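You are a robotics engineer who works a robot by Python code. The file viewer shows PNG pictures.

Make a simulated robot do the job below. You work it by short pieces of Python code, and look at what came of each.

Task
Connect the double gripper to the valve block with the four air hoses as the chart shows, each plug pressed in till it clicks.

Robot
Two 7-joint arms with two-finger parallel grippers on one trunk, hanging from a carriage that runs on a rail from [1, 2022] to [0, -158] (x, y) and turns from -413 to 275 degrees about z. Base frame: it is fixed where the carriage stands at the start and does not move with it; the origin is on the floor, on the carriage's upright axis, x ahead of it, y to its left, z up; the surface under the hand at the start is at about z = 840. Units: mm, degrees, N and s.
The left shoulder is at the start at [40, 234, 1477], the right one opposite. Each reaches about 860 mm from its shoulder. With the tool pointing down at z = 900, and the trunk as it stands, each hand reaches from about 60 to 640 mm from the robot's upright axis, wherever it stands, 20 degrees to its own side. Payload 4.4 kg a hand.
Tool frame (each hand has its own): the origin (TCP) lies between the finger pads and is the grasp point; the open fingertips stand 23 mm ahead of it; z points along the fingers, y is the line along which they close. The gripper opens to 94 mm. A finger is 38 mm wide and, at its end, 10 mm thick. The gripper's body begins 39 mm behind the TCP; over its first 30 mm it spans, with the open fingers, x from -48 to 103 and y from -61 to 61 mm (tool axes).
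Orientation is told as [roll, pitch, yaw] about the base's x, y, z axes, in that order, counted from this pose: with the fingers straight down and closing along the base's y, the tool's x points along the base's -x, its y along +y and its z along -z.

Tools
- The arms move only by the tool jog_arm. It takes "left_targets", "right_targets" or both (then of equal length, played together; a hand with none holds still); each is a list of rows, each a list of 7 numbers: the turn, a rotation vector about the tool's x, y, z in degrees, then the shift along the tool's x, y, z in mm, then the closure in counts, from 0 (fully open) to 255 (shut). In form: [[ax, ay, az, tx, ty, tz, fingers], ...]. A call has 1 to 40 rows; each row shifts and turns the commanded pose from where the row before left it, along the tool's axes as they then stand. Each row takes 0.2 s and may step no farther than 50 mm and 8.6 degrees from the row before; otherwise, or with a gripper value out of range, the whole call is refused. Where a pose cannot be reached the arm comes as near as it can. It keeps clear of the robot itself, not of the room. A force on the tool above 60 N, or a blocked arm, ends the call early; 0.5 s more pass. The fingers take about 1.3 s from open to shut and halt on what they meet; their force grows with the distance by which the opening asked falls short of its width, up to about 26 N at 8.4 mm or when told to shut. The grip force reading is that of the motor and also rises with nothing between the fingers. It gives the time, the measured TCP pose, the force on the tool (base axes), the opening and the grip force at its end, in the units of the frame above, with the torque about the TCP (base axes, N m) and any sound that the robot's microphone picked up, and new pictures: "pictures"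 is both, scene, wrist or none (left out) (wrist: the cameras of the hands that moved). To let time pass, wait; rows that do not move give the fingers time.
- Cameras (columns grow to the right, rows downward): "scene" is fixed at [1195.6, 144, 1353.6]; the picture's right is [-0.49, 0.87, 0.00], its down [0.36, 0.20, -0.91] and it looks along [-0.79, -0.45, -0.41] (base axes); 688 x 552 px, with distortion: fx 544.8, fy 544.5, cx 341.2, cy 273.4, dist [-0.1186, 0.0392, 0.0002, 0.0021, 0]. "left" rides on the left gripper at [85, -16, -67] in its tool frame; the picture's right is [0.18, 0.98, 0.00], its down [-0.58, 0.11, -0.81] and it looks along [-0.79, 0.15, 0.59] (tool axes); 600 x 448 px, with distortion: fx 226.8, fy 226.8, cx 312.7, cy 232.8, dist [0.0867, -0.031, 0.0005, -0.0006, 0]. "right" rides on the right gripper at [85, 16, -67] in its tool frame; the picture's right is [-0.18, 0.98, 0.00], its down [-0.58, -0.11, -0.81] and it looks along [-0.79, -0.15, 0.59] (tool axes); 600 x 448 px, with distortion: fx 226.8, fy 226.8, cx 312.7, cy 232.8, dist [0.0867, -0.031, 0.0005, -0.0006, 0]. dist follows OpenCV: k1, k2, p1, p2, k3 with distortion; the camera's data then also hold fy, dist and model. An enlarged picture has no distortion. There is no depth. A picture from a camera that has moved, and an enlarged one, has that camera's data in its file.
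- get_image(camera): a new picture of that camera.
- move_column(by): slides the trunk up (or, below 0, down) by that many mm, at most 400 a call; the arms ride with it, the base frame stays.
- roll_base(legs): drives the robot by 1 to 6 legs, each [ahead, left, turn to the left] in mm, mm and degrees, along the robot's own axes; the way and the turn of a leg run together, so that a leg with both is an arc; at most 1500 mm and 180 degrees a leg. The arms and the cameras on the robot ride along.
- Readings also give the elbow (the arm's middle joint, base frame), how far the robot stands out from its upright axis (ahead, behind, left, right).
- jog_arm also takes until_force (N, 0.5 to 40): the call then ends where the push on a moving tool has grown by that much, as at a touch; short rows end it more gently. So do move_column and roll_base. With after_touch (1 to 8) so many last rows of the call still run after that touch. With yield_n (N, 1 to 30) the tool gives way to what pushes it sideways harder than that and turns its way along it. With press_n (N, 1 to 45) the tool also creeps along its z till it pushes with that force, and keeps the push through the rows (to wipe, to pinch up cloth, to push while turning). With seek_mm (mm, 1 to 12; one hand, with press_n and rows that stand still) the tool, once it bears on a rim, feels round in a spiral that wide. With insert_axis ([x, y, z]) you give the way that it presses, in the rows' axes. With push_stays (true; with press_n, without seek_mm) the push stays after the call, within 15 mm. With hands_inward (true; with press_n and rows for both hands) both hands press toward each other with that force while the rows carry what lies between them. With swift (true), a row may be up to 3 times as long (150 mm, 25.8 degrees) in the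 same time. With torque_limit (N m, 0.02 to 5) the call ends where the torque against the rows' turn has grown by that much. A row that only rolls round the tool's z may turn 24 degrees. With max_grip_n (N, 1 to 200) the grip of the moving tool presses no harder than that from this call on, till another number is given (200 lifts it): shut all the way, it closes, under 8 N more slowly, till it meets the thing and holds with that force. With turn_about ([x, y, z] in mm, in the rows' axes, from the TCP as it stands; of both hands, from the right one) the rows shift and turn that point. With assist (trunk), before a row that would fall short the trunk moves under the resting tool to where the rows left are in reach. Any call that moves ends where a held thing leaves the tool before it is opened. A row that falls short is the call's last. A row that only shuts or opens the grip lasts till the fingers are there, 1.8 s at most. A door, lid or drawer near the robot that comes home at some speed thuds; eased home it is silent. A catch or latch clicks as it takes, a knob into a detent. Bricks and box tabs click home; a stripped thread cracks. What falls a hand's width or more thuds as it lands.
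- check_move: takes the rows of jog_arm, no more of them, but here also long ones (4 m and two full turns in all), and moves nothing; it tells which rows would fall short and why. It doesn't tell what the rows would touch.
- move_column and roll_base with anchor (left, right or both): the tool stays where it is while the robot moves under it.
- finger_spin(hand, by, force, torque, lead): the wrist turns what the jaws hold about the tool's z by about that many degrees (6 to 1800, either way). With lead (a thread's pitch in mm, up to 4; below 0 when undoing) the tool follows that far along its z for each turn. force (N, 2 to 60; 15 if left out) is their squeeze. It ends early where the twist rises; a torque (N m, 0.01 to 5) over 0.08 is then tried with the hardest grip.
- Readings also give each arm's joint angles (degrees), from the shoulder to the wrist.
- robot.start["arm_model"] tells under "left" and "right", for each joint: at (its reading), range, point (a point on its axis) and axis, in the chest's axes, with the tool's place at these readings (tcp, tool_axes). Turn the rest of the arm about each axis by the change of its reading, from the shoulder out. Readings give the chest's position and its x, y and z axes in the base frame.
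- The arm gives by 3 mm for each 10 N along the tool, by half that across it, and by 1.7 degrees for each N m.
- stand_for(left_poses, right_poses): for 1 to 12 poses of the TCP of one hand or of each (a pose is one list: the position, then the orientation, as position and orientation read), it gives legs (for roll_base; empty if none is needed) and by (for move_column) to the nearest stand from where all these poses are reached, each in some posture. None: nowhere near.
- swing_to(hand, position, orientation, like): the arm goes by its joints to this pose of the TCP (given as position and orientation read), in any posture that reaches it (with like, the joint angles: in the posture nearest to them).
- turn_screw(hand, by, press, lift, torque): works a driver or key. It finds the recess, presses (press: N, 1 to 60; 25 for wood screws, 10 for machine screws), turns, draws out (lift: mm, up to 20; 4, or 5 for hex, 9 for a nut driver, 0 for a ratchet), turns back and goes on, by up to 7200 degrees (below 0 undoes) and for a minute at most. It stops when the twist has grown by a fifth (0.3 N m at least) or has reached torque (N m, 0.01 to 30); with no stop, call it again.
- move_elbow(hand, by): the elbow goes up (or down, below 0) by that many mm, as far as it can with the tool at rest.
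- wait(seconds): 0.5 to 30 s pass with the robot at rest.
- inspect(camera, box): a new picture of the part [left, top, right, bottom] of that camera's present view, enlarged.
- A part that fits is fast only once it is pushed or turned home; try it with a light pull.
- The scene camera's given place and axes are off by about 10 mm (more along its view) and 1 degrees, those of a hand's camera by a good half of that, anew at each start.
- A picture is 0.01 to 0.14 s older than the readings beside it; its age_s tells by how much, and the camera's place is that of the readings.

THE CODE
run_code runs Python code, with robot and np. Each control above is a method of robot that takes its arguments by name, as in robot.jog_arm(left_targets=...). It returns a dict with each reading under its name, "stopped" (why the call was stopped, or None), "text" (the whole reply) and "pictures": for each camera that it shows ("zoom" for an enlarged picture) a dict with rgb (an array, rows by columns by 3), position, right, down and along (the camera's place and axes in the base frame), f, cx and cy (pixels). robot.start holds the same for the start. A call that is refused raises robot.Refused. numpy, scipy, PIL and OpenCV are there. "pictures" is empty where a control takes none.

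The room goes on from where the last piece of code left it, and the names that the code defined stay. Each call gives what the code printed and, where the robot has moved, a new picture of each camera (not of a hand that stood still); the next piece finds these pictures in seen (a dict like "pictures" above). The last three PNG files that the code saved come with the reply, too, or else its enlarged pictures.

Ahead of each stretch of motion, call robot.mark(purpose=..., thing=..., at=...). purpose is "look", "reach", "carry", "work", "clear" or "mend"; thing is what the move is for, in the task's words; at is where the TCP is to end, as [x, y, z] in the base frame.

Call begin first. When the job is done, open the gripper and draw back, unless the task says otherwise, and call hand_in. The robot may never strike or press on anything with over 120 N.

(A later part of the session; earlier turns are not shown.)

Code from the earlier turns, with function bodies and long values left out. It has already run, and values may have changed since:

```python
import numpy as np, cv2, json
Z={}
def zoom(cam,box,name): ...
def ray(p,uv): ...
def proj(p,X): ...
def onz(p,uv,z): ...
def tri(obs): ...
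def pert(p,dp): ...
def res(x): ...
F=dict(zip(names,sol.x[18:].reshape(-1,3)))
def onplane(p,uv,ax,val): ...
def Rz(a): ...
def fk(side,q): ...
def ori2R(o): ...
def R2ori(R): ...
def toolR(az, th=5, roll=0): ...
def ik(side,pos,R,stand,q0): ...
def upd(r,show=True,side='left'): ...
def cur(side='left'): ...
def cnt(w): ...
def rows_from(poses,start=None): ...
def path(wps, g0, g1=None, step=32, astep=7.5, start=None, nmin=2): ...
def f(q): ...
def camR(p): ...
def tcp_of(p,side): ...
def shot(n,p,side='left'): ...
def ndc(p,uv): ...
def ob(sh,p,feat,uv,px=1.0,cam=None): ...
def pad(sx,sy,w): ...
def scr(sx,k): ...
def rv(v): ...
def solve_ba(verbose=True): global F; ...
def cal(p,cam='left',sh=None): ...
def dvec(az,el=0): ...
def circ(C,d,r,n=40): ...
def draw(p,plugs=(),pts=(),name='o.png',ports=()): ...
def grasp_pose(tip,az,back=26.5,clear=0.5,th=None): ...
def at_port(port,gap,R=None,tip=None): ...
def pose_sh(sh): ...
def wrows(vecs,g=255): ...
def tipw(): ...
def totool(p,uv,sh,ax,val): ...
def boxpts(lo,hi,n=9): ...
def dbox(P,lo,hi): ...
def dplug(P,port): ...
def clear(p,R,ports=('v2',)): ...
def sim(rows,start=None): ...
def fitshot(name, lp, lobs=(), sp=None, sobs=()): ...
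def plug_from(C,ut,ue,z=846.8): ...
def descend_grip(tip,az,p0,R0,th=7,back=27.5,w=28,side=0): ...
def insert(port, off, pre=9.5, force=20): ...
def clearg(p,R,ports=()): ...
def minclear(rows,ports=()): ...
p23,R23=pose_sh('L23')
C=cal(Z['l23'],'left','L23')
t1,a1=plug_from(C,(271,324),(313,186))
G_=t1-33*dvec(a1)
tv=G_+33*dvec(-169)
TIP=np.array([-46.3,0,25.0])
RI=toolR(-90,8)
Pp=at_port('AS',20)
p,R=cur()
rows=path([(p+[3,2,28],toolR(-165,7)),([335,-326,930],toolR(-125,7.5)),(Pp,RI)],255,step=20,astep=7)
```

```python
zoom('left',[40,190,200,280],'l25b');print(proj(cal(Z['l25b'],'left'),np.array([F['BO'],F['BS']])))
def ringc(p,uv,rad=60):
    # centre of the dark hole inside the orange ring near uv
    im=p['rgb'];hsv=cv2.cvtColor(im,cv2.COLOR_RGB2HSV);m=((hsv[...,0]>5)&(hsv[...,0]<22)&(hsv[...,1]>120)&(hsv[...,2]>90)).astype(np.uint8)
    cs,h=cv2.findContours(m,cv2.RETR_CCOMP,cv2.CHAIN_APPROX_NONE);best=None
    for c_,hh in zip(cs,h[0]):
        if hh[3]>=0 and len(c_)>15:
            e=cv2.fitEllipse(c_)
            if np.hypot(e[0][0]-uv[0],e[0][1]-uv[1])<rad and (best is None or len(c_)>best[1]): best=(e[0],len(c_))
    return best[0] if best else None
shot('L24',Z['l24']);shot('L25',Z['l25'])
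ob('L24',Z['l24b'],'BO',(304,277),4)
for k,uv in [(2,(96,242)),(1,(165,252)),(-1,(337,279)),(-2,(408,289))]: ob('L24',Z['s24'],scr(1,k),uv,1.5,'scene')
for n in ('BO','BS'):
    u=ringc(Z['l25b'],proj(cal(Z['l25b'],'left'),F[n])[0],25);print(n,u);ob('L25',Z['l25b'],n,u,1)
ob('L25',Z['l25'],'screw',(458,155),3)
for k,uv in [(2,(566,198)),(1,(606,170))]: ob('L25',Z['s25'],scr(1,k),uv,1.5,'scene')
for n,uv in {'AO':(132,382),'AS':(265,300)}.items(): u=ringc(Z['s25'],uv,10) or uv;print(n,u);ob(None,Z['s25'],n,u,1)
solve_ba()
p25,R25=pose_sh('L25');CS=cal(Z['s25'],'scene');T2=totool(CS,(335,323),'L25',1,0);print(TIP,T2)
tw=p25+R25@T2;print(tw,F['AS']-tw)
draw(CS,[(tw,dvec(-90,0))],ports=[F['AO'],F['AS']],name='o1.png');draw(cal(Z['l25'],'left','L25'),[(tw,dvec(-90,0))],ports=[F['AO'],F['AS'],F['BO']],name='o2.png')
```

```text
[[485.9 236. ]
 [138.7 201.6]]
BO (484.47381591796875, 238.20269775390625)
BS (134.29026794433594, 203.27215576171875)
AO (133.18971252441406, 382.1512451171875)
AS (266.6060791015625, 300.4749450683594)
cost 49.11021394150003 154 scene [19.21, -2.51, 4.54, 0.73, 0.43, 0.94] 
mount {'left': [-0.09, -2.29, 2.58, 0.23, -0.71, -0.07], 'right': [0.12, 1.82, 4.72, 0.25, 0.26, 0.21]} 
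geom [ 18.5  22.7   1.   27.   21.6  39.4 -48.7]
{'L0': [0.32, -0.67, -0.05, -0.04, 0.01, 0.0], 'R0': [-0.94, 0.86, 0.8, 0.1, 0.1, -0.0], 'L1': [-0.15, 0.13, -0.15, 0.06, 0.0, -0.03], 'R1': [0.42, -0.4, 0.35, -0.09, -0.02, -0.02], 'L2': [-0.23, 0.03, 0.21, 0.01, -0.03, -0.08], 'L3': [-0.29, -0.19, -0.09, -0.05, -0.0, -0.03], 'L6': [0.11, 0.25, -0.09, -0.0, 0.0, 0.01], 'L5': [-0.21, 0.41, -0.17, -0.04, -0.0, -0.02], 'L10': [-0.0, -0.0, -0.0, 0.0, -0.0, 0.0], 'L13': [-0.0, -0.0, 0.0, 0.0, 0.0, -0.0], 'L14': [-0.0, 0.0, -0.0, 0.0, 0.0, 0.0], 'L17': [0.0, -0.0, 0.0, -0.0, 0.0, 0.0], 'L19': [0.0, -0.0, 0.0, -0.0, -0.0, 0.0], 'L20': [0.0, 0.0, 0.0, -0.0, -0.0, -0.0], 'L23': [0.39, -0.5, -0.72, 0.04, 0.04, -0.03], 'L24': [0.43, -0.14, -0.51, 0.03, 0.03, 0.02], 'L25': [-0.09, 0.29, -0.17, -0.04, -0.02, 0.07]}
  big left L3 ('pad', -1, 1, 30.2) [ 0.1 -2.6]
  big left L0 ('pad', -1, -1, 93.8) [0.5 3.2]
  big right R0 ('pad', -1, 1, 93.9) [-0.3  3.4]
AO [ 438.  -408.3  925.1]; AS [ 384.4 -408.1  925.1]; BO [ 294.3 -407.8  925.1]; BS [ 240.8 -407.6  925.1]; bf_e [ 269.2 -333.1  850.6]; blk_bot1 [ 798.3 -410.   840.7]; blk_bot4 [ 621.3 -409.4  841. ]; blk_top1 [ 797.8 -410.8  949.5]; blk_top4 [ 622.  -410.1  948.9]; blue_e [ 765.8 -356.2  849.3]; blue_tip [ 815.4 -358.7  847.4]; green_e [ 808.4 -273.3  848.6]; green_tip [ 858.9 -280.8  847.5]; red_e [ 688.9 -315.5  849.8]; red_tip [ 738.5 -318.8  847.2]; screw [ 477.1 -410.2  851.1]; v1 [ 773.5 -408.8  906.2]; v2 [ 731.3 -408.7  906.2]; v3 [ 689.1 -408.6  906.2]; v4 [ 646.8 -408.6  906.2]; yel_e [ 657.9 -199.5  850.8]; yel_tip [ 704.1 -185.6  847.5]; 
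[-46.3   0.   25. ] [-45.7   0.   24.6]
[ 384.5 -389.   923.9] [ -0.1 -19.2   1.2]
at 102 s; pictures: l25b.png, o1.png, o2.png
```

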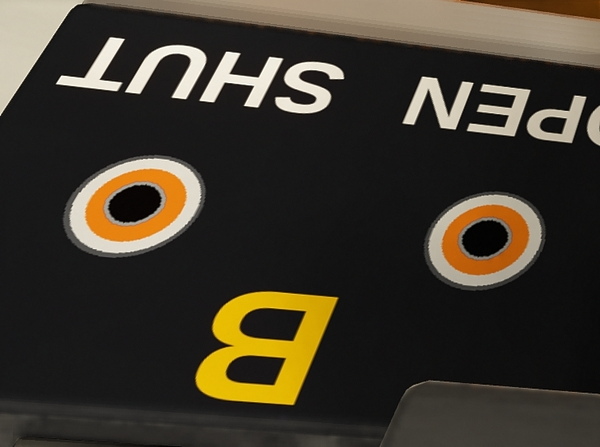

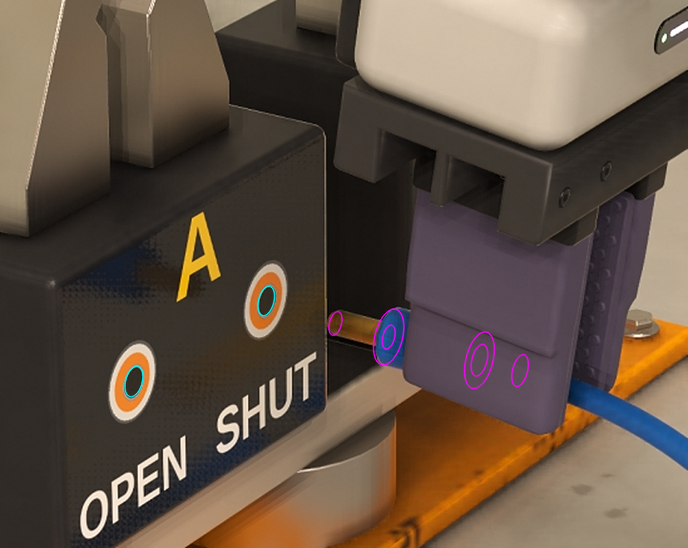

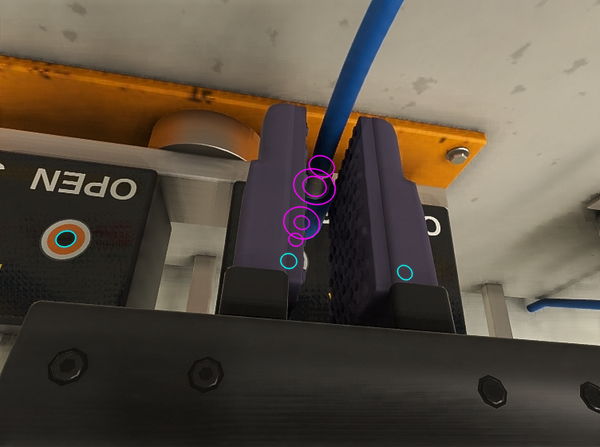

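```python
TIP=T2
robot.mark(purpose='work',thing='press blue plug into gripper A SHUT',at=at_port('AS',-14.5).round().tolist())
r=insert('AS',[-0.1,-19.2,1.1],pre=7,force=18)
zoom('left',[280,200,350,270],'l9');zoom('scene',[280,230,360,294],'s10')
```

```text
t 104.5 stopped None | pos [383.5, -361.8, 943.0] ori [0.2, -7.6, -90.1] F [-1.2, 1.7, -1.4] M [0.11, 0.02, -0.12] w 12.9 gf 26.0
   q [29.3, 53.2, -59.7, 120.7, 46.4, -81.6, 33.8] elbow [542.5, -56.4, 1137.4] chest [0.6, -119.6, 1342.7]
   extra {"left joints allow a turn about the tool's z of": [220.0, -210.0]}
   depth 3.8
t 107.9 stopped None | pos [385.9, -373.9, 943.8] ori [0.2, -7.2, -89.9] F [-0.7, 13.5, 1.2] M [0.2, -0.02, -0.07] w 12.9 gf 26.1
   q [30.7, 51.3, -59.6, 118.6, 47.3, -82.5, 32.9] elbow [537.7, -70.5, 1134.7] chest [-1.0, -119.2, 1343.8]
   extra {"left joints allow a turn about the tool's z of": [220.0, -210.0], 'heard': 'snap'}
   depth 15.9
at 108 s; pictures: scene, left, l9.png, s10.png
```

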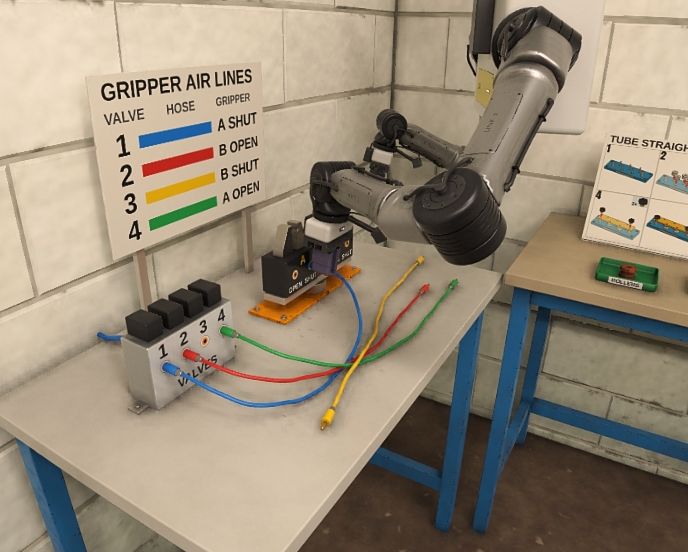

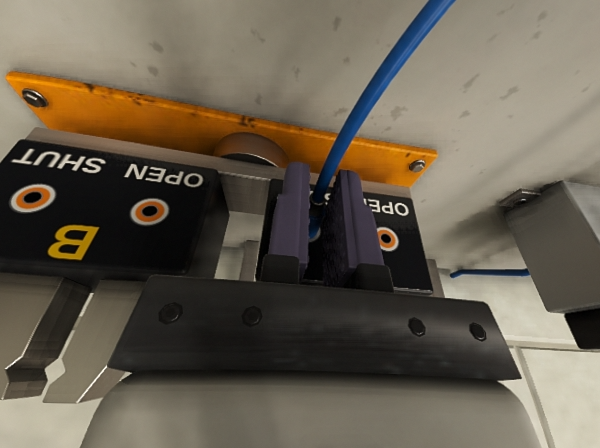

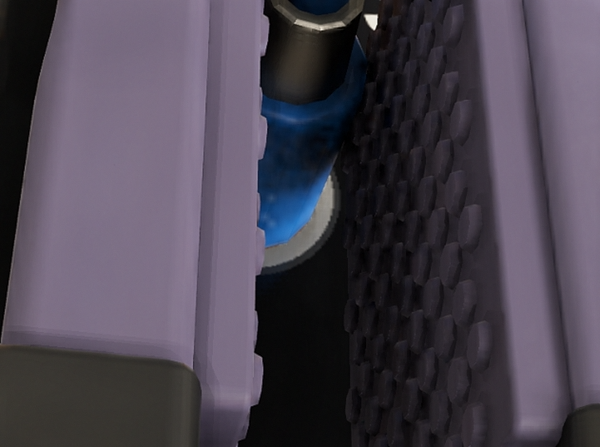

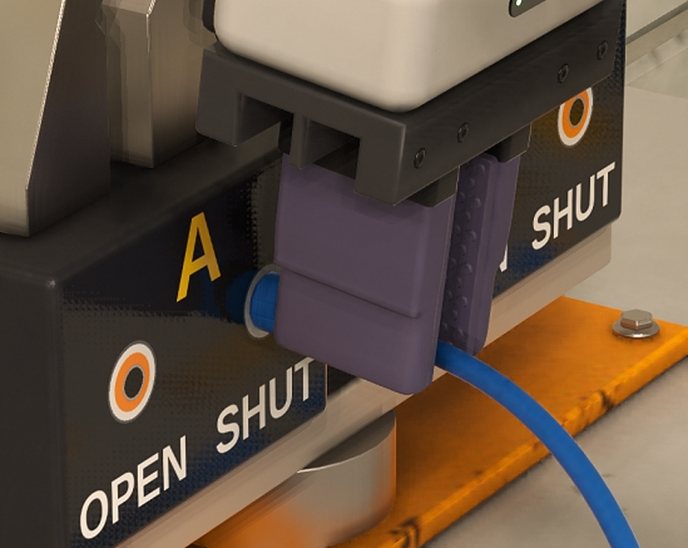

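```python
robot.mark(purpose='work',thing='light pull on the blue plug in A SHUT',at=[385,-373,943])
r=upd(robot.jog_arm(left_targets=wrows([[0,3,-0.3]]*2+[[0,2,0]]+[[0,0,0]]*2)))
zoom('scene',[300,390,360,438],'s26');zoom('scene',[250,320,410,448],'s27');zoom('scene',[370,245,470,325],'s28')
```

```text
t 109.1 stopped None | pos [385.9, -373.7, 943.5] ori [-0.1, -8.0, -89.9] F [-0.3, -4.1, -4.0] M [0.11, -0.02, -0.09] w 12.9 gf 25.8
   q [30.1, 51.9, -59.5, 119.2, 46.8, -81.7, 33.1] elbow [540.7, -63.8, 1133.4] chest [-0.2, -120.8, 1342.4]
   extra {'left_mean force': [-1.61, -1.63, -2.13], 'right_mean force': [-0.44, -0.01, 0.2], "left joints allow a turn about the tool's z of": [220.0, -210.0]}
at 109 s; pictures: scene, right, s26.png, s27.png, s28.png
```

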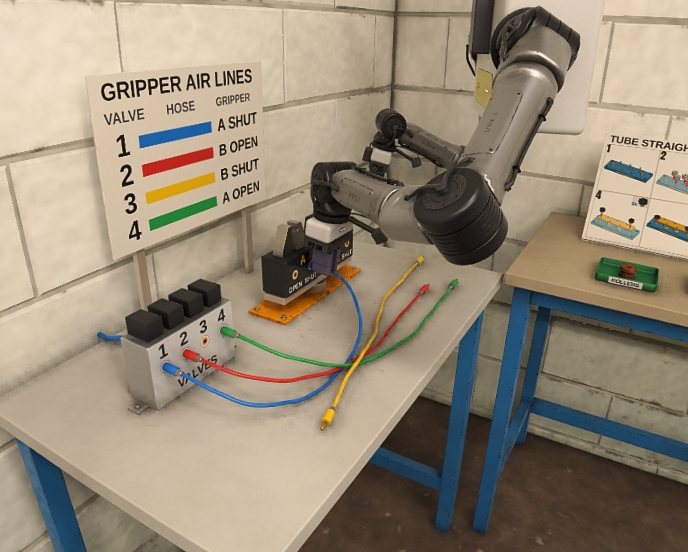

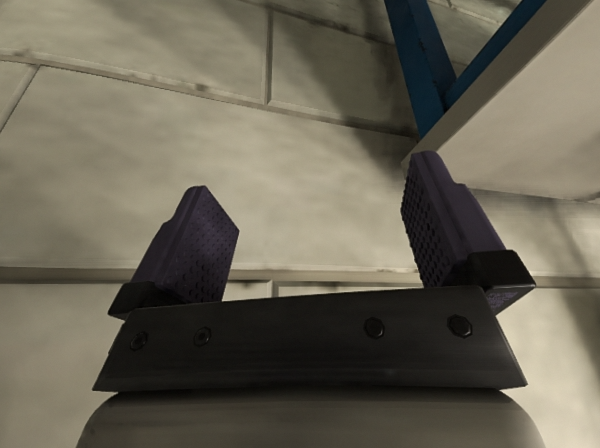

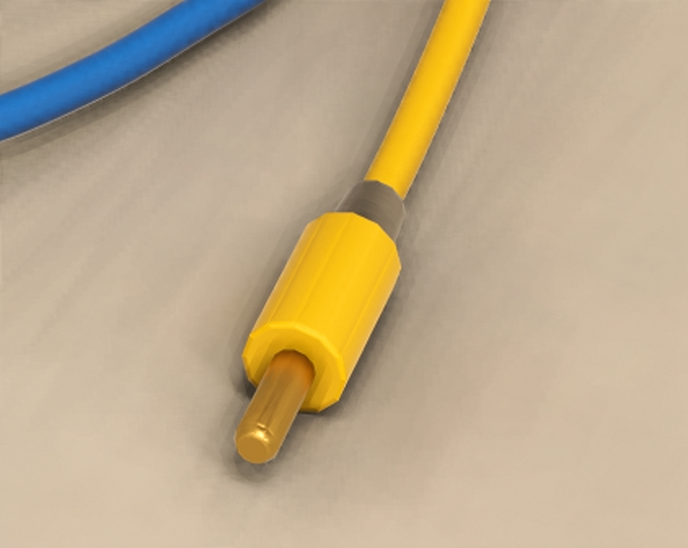

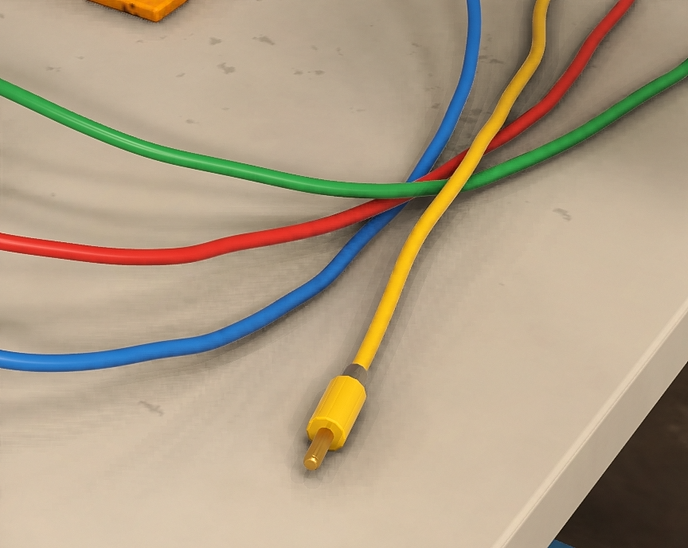

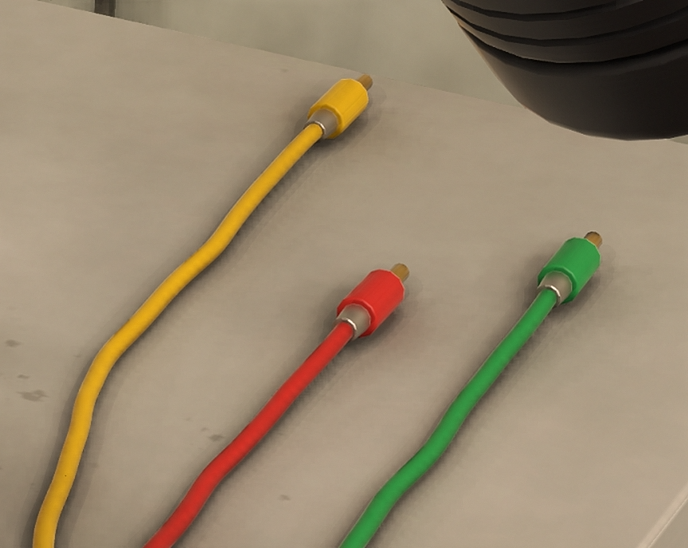

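```python
CS=cal(Z['s26'],'scene');yt,yaz=plug_from(CS,(256,444),(374,212))
Pg,Rg=grasp_pose(yt,yaz,27.5,0,7);print(Pg)
robot.mark(purpose='clear',thing='blue plug in A SHUT',at=[386,-362,967])
upd(robot.jog_arm(left_targets=[[0,0,0,0,0,0,cnt(27)]]),False)
robot.mark(purpose='reach',thing='yellow hose plug, valve end',at=Pg.round().tolist())
p,R=cur();p=p+[0,1.5,0]
rows=path([(p+[0,10,24],toolR(-89,8)),([480,-295,970],toolR(-52,7.5)),([630,-205,935],toolR(0,7)),(Pg+[-3,-1,28],Rg)],cnt(27),cnt(28),step=30,astep=7.5,start=(p,R))
print(len(rows),minclear(rows,('AS','v4')),robot.check_move(left_targets=rows)['text'])
r=upd(robot.jog_arm(left_targets=rows))
zoom('left',[220,110,410,252],'l29');zoom('scene',[285,360,385,440],'s29')
```

```text
tip [ 707.9 -178.1  846.8] az 13.2 len 47.7
[ 660.  -189.3  865. ]
17 [ 41.8  12.7 136.  143.5  62.8 105.1] every row is in reach
t 114.8 stopped None | pos [655.6, -191.2, 893.9] ori [0.2, -7.1, 13.4] F [1.2, 0.6, -0.1] M [-0.01, 0.0, 0.01] w 27.8 gf 0.0
   q [6.9, 76.8, -42.7, 95.6, 62.3, -58.2, 99.7] elbow [570.4, 65.2, 1241.4] chest [0.1, -120.3, 1342.5]
   extra {"left joints allow a turn about the tool's z of": [270.0, -70.0]}
at 115 s; pictures: scene, left, l29.png, s29.png
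```

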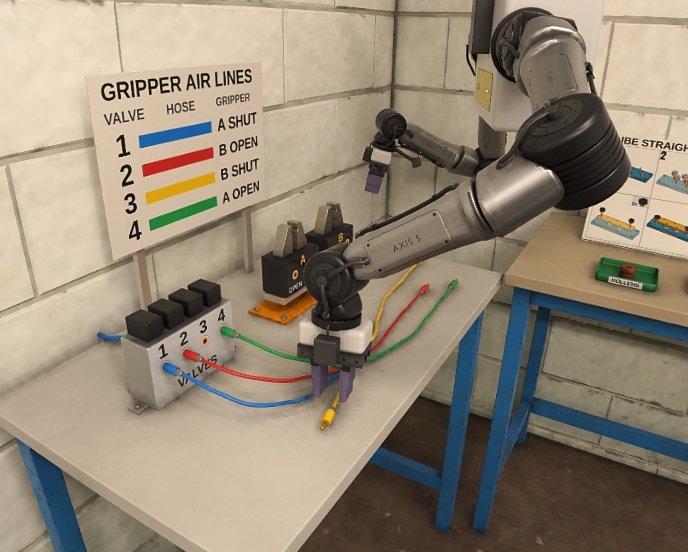

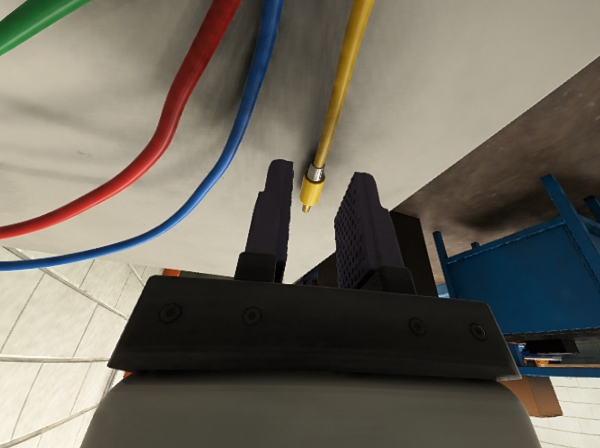

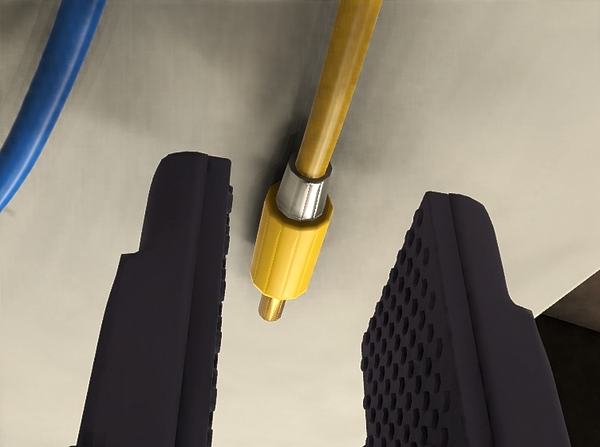

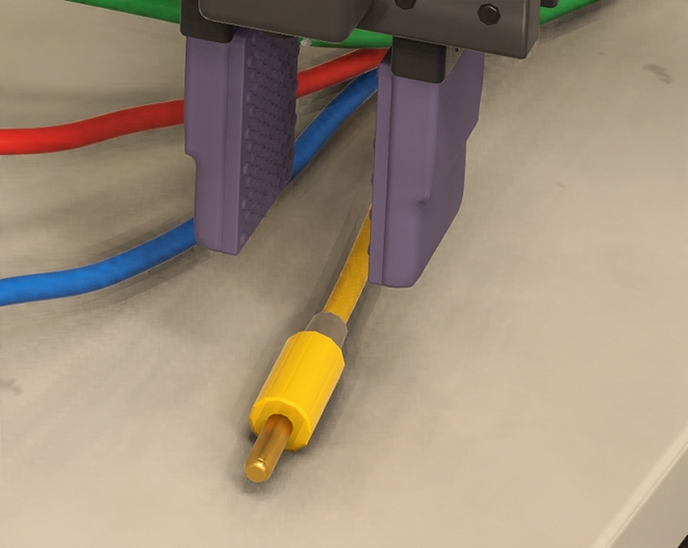

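```python
p29,R29=fitshot('L29',Z['l29'],(),Z['s29'],[((-1,2),(489,14))])
C=cal(Z['l29'],'left','L29');CS=cal(Z['s29'],'scene')
t1,a1=plug_from(C,(270,311),(310,173));t2,e2=tri([(C,(270,311)),(CS,(257,470))]);t3,e3=tri([(C,(310,173)),(CS,(327,328))]);print(t2,e2,t3,e3,np.linalg.norm(t2-t3),p29)
dd=(t2-t3)/np.linalg.norm(t2-t3);print(np.degrees(np.arctan2(dd[1],dd[0])),np.degrees(np.arcsin(dd[2])))
draw(C,[(t2,dd)],name='o1.png');draw(CS,[(t2,dd)],name='o2.png')
```

```text
L29 corr [0.93, -1.0, -0.53, 0.02, 0.03, -0.03] res [ 0.8 -0.3]
tip [ 709.9 -176.8  846.8] az 13.1 len 47.6
[ 708.7 -177.4  847.8] [0.2, 0.2] [ 662.3 -188.5  848.3] [0.3, 0.3] 47.66939690496098 [ 656.5 -190.9  895.3]
13.379503924597397 -0.6491698321764874
at 115 s; pictures: o1.png, o2.png
```

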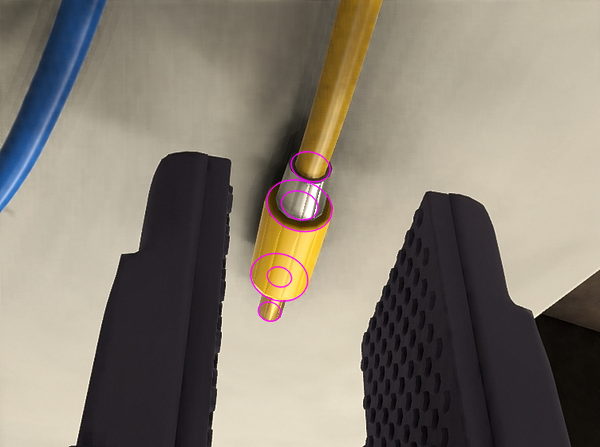

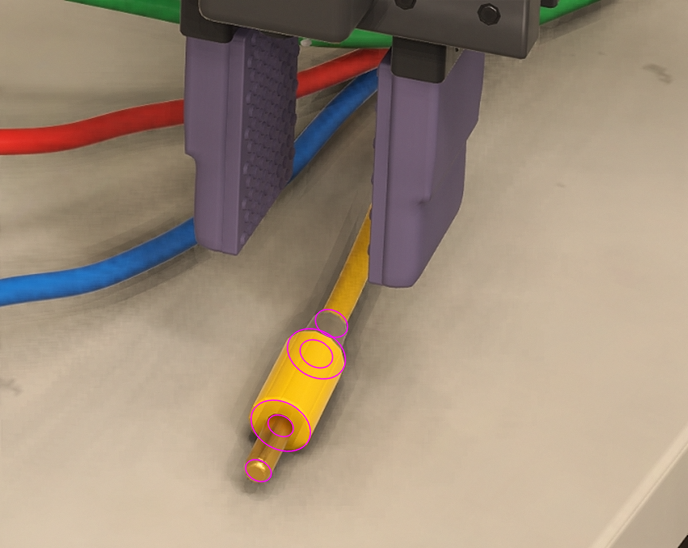

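```python
r=descend_grip(t2,13.3,p29,R29,th=7,back=27.5,w=28)
zoom('left',[240,130,390,242],'l30')
if 11<r['left_width']<14.5:
    TIP=np.array([-46.5,0,25.0]);RI=toolR(-90,8.3);Pp=at_port('v3',19);p,R=cur()
    rows=path([(p+[2,-4,36],toolR(9,7)),([683,-260,942],toolR(-38,7.5)),([690,-322,935],toolR(-80,8)),(Pp,RI)],255,step=20,astep=7)
    print(Pp,minclear(rows,('v2','v4')),min((x[0]+x[1]@TIP)[1] for x in sim(rows)),robot.check_move(left_targets=rows)['text'])
    robot.mark(purpose='carry',thing='yellow hose plug to valve 3',at=Pp.round().tolist())
    r=upd(robot.jog_arm(left_targets=rows))
    zoom('left',[150,130,480,290],'l31');zoom('scene',[178,308,258,372],'s31')
```

```text
t 117.8 stopped stopped in row 11 (left hand): the force on the tool changed by as much as was asked; the commanded pose now lies on the row's line, as far along as the tool got | pos [659.8, -188.2, 865.5] ori [0.2, -7.2, 13.3] F [0.2, 0.2, 0.4] M [-0.03, 0.0, -0.02] w 27.8 gf 0.1
   q [8.7, 73.9, -46.0, 90.9, 61.3, -55.9, 98.1] elbow [565.6, 60.8, 1224.2] chest [-0.6, -121.7, 1341.8]
   extra {"left joints allow a turn about the tool's z of": [270.0, -210.0], 'stopped in row 11 (left hand)': "the force on the tool changed by as much as was asked; the commanded pose now lies on the row's line, as far along as the tool got"}
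   aim [ 660.8 -188.7  865. ]
t 118.9 stopped None | pos [659.8, -188.2, 865.5] ori [0.2, -7.2, 13.3] F [0.2, -0.6, 0.1] M [-0.03, -0.02, -0.02] w 12.4 gf 25.8
   q [8.7, 73.9, -46.0, 90.9, 61.3, -55.9, 98.0] elbow [565.6, 60.8, 1224.2] chest [-0.6, -121.7, 1341.8]
   extra {'left_mean force': [0.08, 0.06, 0.12], 'right_mean force': [0.08, -0.14, -0.12], "left joints allow a turn about the tool's z of": [270.0, -210.0]}
[ 689.1 -340.   924.2] [180.6 202.1  36.   38.4  55.6  55.6] -389.64336795080897 every row is in reach
t 122.9 stopped None | pos [689.8, -339.5, 925.2] ori [-0.1, -8.5, -90.1] F [-0.3, -0.8, -0.7] M [0.04, 0.03, 0.01] w 12.5 gf 26.1
   q [31.5, 61.8, -46.5, 76.8, 71.7, -66.1, -18.4] elbow [571.3, -28.9, 1186.7] chest [-0.6, -121.7, 1341.8]
   extra {"left joints allow a turn about the tool's z of": [150.0, -280.0]}
at 123 s; pictures: scene, left, l30.png, l31.png, s31.png
```

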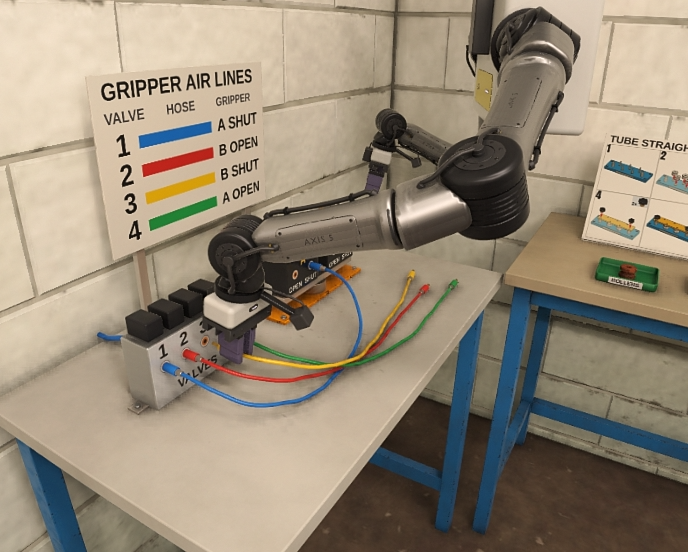

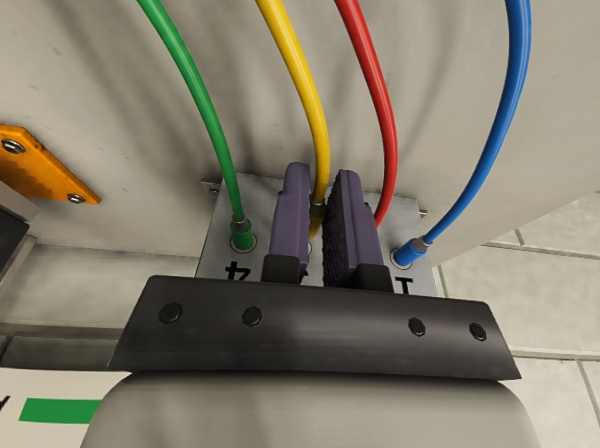

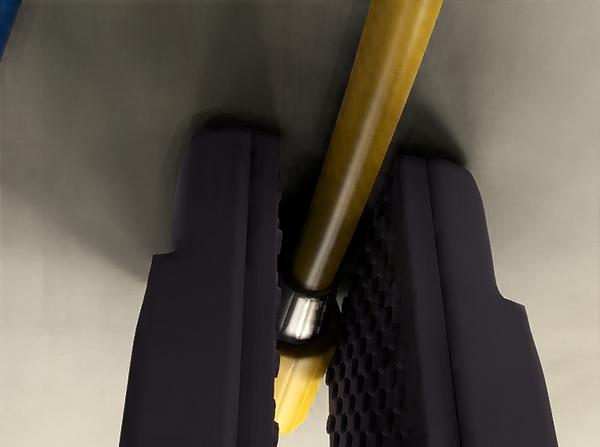

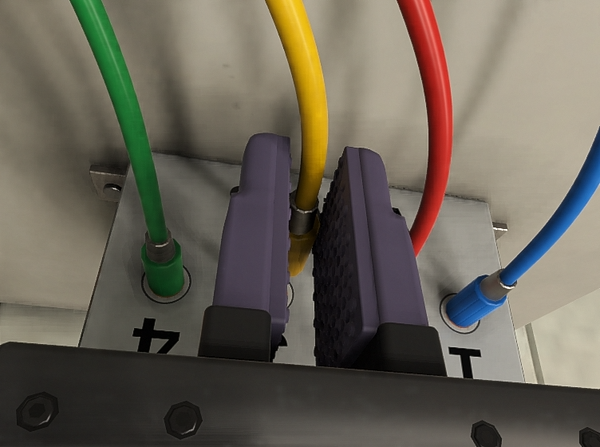

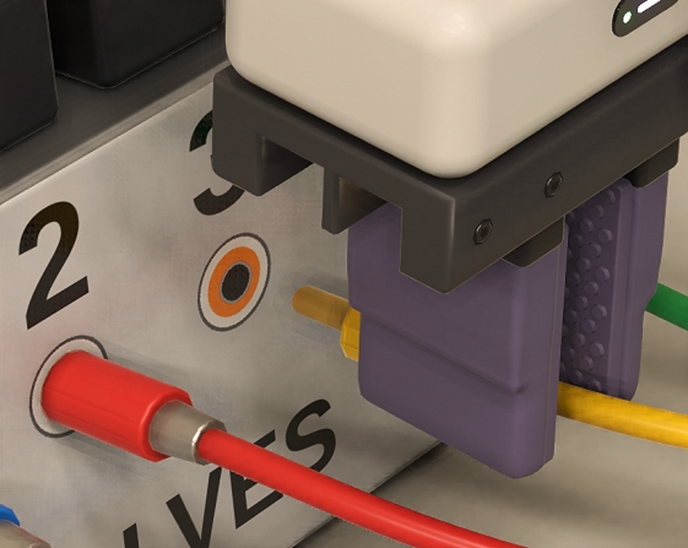

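```python
p31,R31=fitshot('L31',Z['l31'],[(Z['l31'],'v4',(165,282)),(Z['l31'],'v1',(460,313))],Z['s31'],[((1,2),(483,231)),((1,1),(553,184))])
CS=cal(Z['s31'],'scene');T2=totool(CS,(303,299),'L31',1,0);print(TIP,T2)
tw=p31+R31@T2;print(tw,F['v3']-tw)
draw(CS,[(tw,dvec(-90,1))],ports=[F['v2'],F['v3']],name='o1.png');draw(cal(Z['l31'],'left','L31'),[(tw,dvec(-90,1))],ports=[F['v1'],F['v3'],F['v4']],name='o2.png')
```

```text
L31 corr [0.96, 0.47, -0.83, 0.15, -0.07, 0.03] res [ 0.  -1.1  0.7 -0.1  0.2  0.3  0.4  0.4]
[-46.5   0.   25. ] [-45.7   0.   23.4]
[ 689.6 -391.   908.4] [ -0.5 -17.7  -2.2]
at 123 s; pictures: o1.png, o2.png
```

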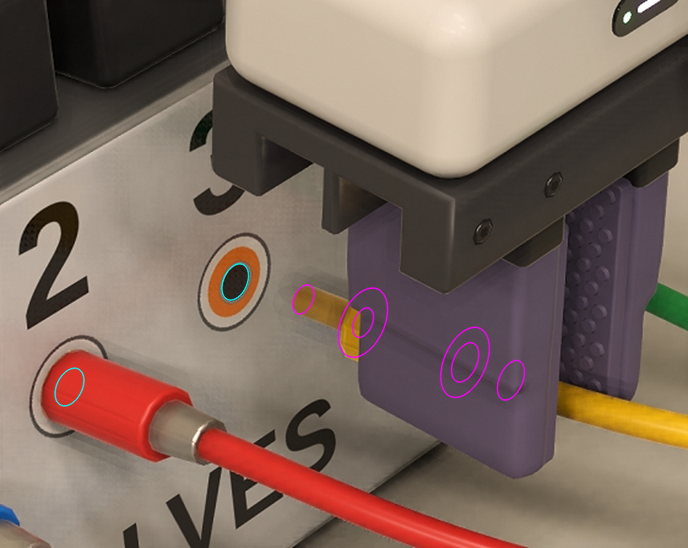

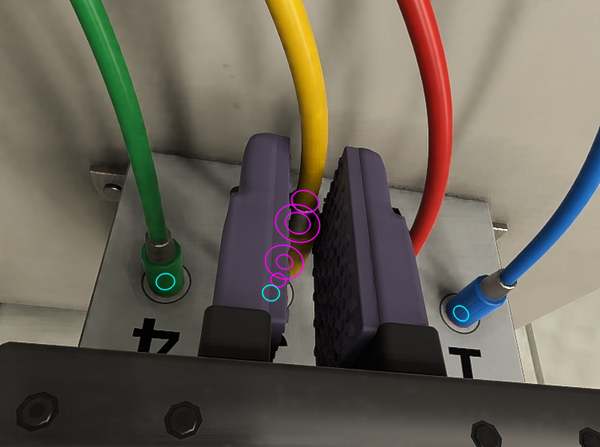

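```python
TIP=T2
robot.mark(purpose='work',thing='press yellow plug into valve 3',at=at_port('v3',-14.5).round().tolist())
r=insert('v3',[-0.5,-17.7,-2.1],pre=8,force=19)
zoom('left',[280,200,350,270],'l9');zoom('scene',[178,308,258,372],'s10')
```

```text
t 125.0 stopped None | pos [688.9, -362.3, 924.0] ori [-0.2, -8.5, -89.8] F [0.1, 1.4, -0.1] M [0.01, 0.02, 0.04] w 12.5 gf 26.0
   q [34.1, 58.6, -47.0, 73.7, 70.1, -67.6, -18.6] elbow [568.0, -48.0, 1175.6] chest [-0.6, -121.4, 1341.8]
   extra {"left joints allow a turn about the tool's z of": [150.0, -270.0]}
   depth 5.1
t 128.4 stopped None | pos [689.9, -371.9, 921.8] ori [-0.2, -7.6, -89.9] F [-2.1, 18.2, 4.8] M [0.23, 0.01, -0.08] w 12.5 gf 26.3
   q [36.1, 56.6, -47.4, 71.4, 69.0, -69.2, -19.2] elbow [564.8, -63.8, 1171.2] chest [-1.0, -117.1, 1341.9]
   extra {"left joints allow a turn about the tool's z of": [150.0, -270.0]}
   depth 14.7
at 128 s; pictures: scene, right, left, l9.png, s10.png
```

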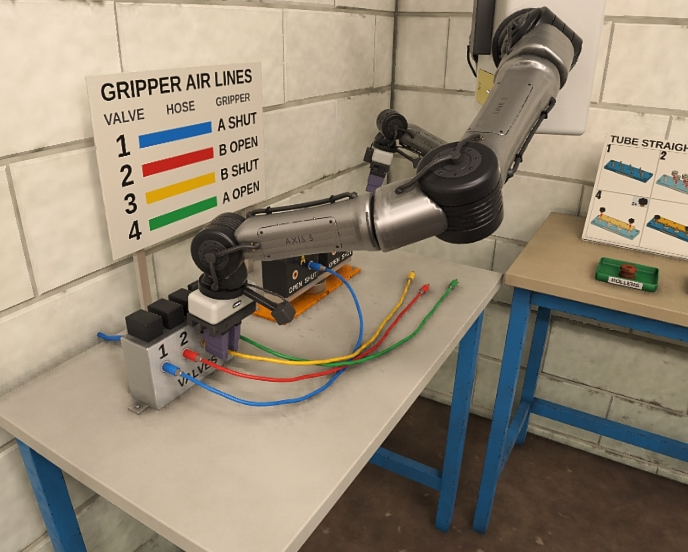

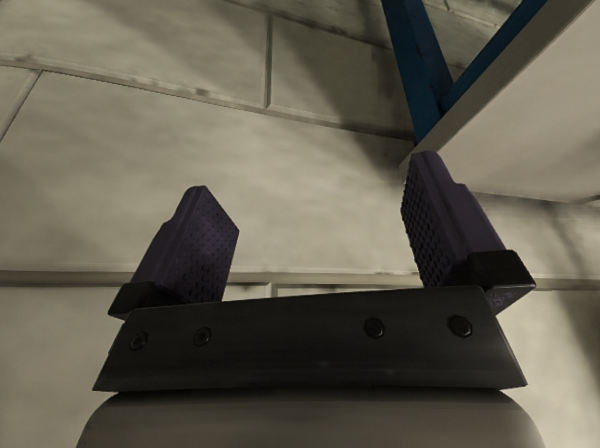

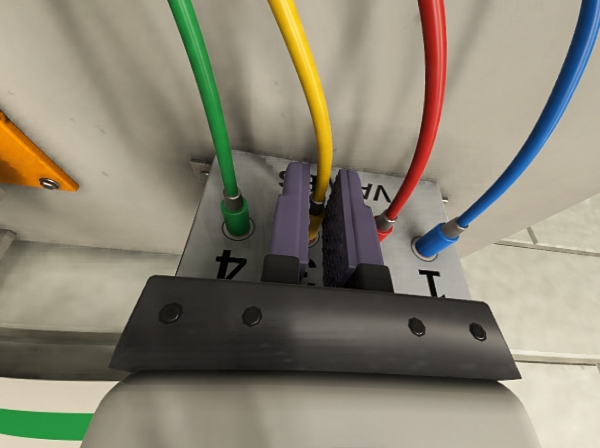

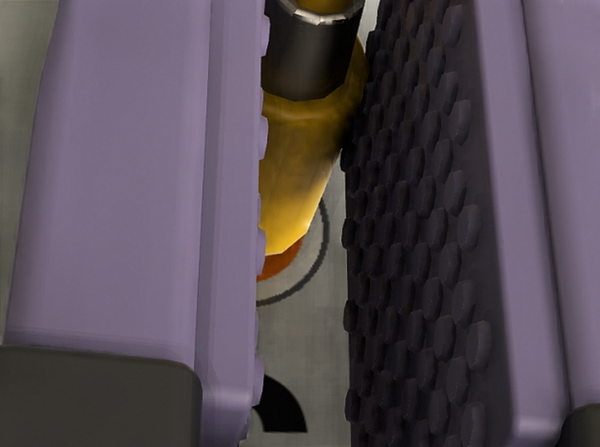

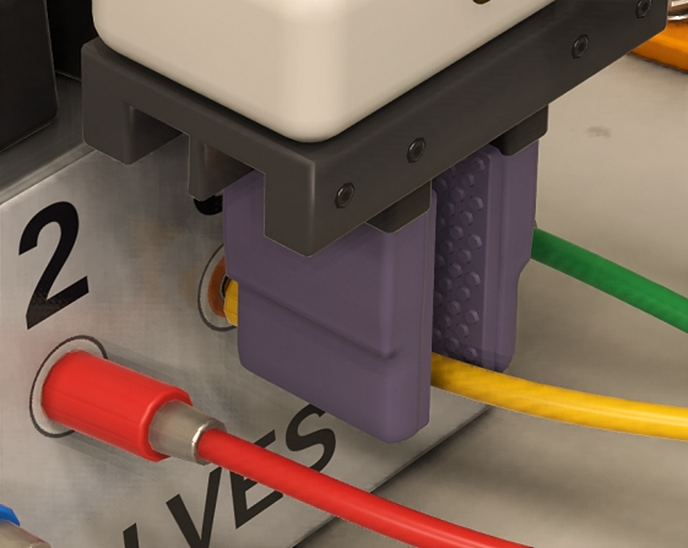

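```python
r=upd(robot.jog_arm(left_targets=wrows([[-0.2,-0.6,0.6]]*2+[[0,-1,0]]*4+[[0,0,0]]),until_force=10))
zoom('left',[280,200,350,270],'l9');zoom('scene',[178,308,258,372],'s10')
```

```text
t 130.0 stopped None | pos [689.2, -374.1, 921.4] ori [0.0, -7.2, -89.8] F [-2.6, 21.4, 3.8] M [0.3, 0.07, -0.09] w 12.5 gf 26.2
   q [36.8, 55.9, -47.6, 70.7, 68.6, -69.9, -19.0] elbow [562.4, -68.4, 1175.1] chest [-0.9, -116.9, 1341.9]
   extra {"left joints allow a turn about the tool's z of": [150.0, -270.0], 'heard': 'snap'}
at 130 s; pictures: scene, left, l9.png, s10.png
```

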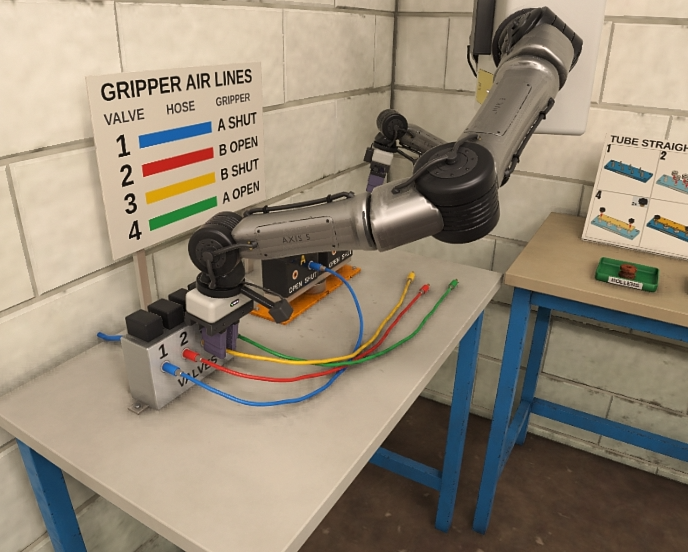

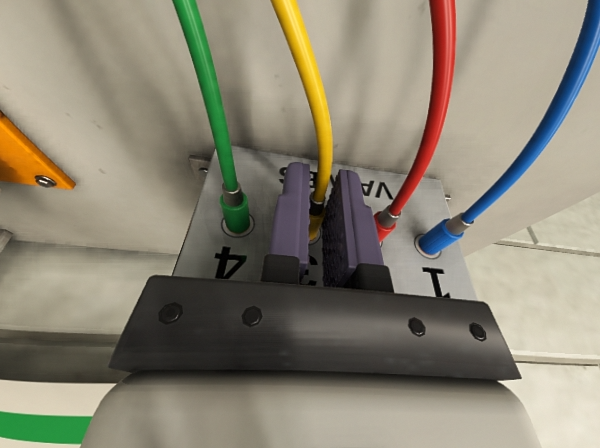

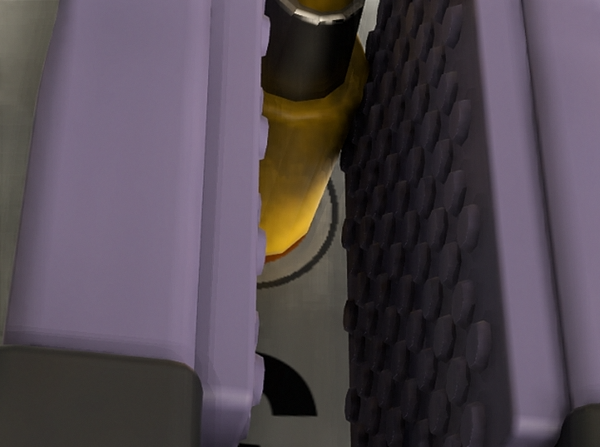

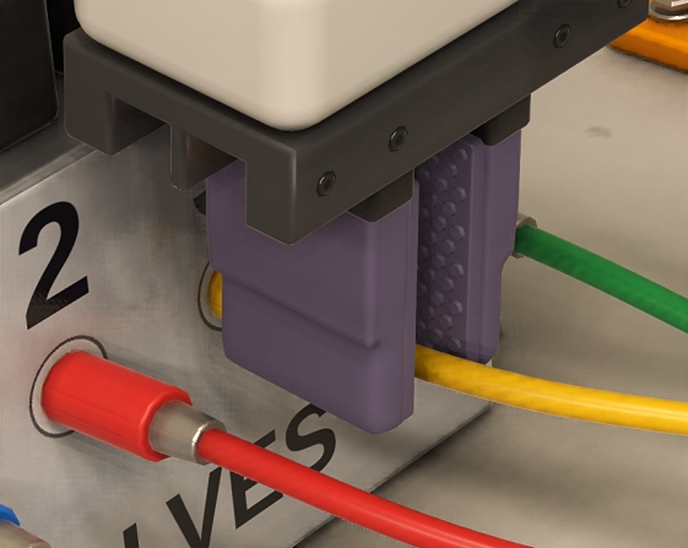

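```python
robot.mark(purpose='work',thing='light pull on the yellow plug in valve 3',at=[689,-374,922])
r=upd(robot.jog_arm(left_targets=wrows([[0,3.8,-0.2]]*3+[[0,1.3,0]]*2+[[0,0,0]]*2)))
zoom('left',[280,200,350,270],'l9');zoom('scene',[380,255,470,327],'s32');zoom('scene',[290,250,470,400],'s33')
```

```text
t 131.5 stopped None | pos [688.8, -373.7, 921.3] ori [0.0, -8.6, -89.9] F [2.8, -3.8, -2.8] M [0.09, -0.03, 0.08] w 12.4 gf 26.3
   q [35.2, 57.0, -47.0, 72.2, 69.1, -68.1, -18.7] elbow [559.3, -57.8, 1172.4] chest [0.5, -120.9, 1340.6]
   extra {'left_mean force': [3.13, -3.52, -1.54], 'right_mean force': [-0.26, 0.26, -0.21], "left joints allow a turn about the tool's z of": [150.0, -270.0]}
at 132 s; pictures: scene, right, l9.png, s32.png, s33.png
```

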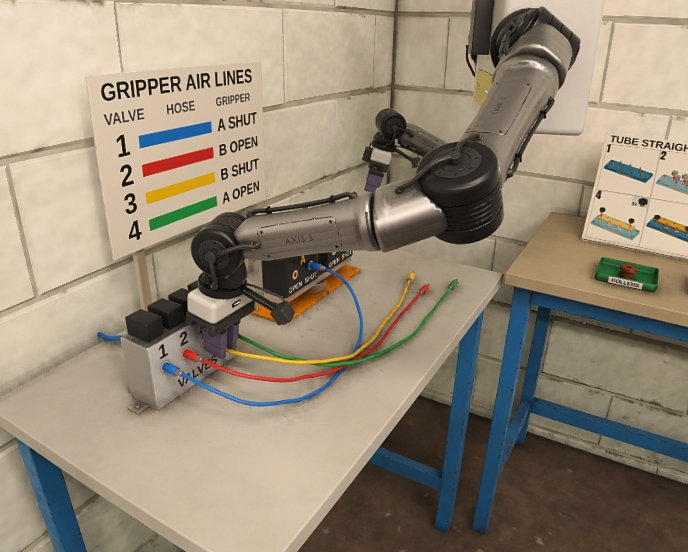

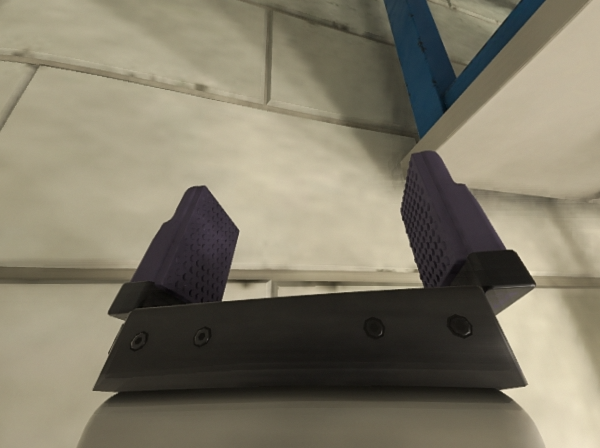

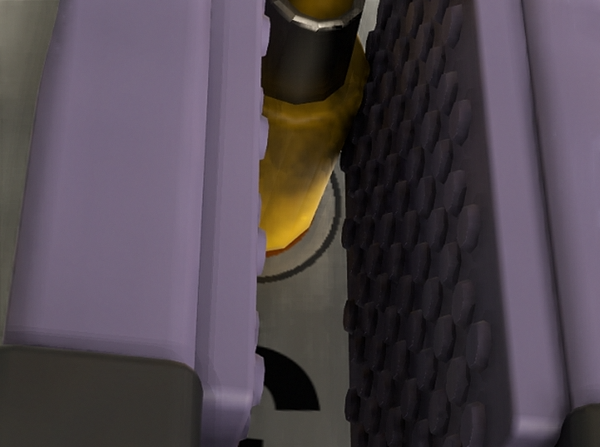

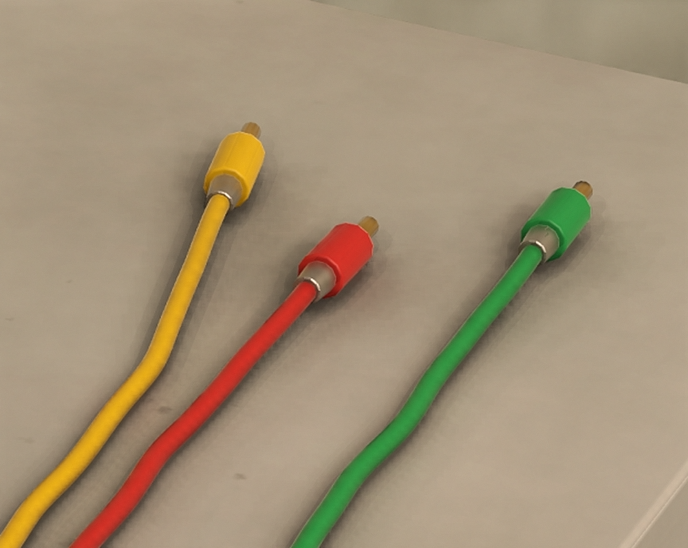

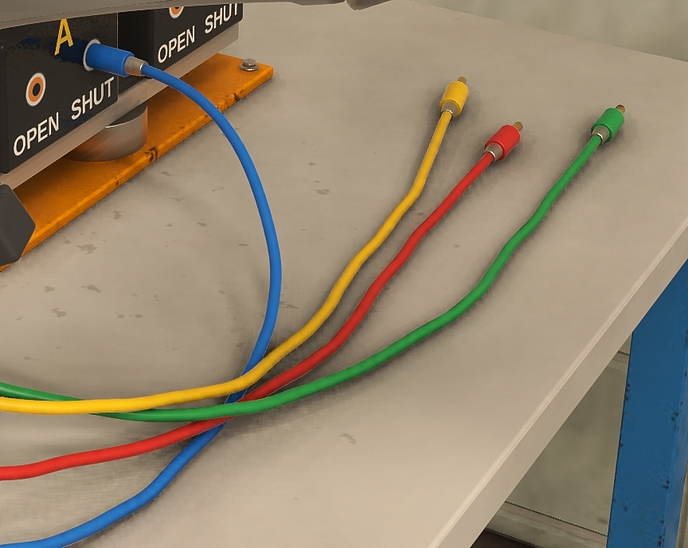

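```python
CS=cal(Z['s32'],'scene');yt,yaz=plug_from(CS,(252,130),(221,200),847.8)
plug_from(CS,(369,224),(309,287),847.8);plug_from(CS,(583,188),(537,249),847.8)
Pg,Rg=grasp_pose(yt,yaz,27.5,0,7);print(Pg)
robot.mark(purpose='clear',thing='yellow plug in valve 3',at=[688,-362,946])
upd(robot.jog_arm(left_targets=[[0,0,0,0,0,0,cnt(26)]]),False)
robot.mark(purpose='reach',thing='yellow hose plug, gripper end',at=Pg.round().tolist())
p,R=cur();p=p+[-1,2,0]
rows=path([(p+[0,9,25],toolR(-90,8.5)),([590,-320,968],toolR(-103,8)),([330,-275,958],toolR(-148,7)),(Pg+[3,1,28],Rg)],cnt(26),cnt(27),step=34,astep=7.5,start=(p,R))
print(len(rows),minclear(rows,('v4','AS')),robot.check_move(left_targets=rows)['text'])
r=upd(robot.jog_arm(left_targets=rows))
zoom('left',[220,110,410,252],'l34');zoom('scene',[360,220,460,300],'s34')
```

```text
tip [ 144.5 -285.6  847.8] az -166.4 len 52.6
tip [ 187.8 -230.1  847.8] az -178.5 len 47.5
tip [ 130.8 -185.7  847.8] az -176.6 len 47.0
[ 192.3 -274.   865. ]
19 [81.1 87.2 32.3 12.7 60.4 77.7] every row is in reach
t 137.4 stopped None | pos [195.7, -272.4, 896.0] ori [0.1, -6.9, -166.6] F [0.1, 0.5, -0.4] M [0.02, 0.0, 0.01] w 26.5 gf 0.1
   q [19.2, 39.6, -74.6, 130.0, 31.1, -88.7, -22.4] elbow [468.4, -64.7, 1052.5] chest [-0.2, -120.8, 1340.8]
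   extra {"left joints allow a turn about the tool's z of": [200.0, -230.0]}
at 137 s; pictures: scene, left, l34.png, s34.png
```

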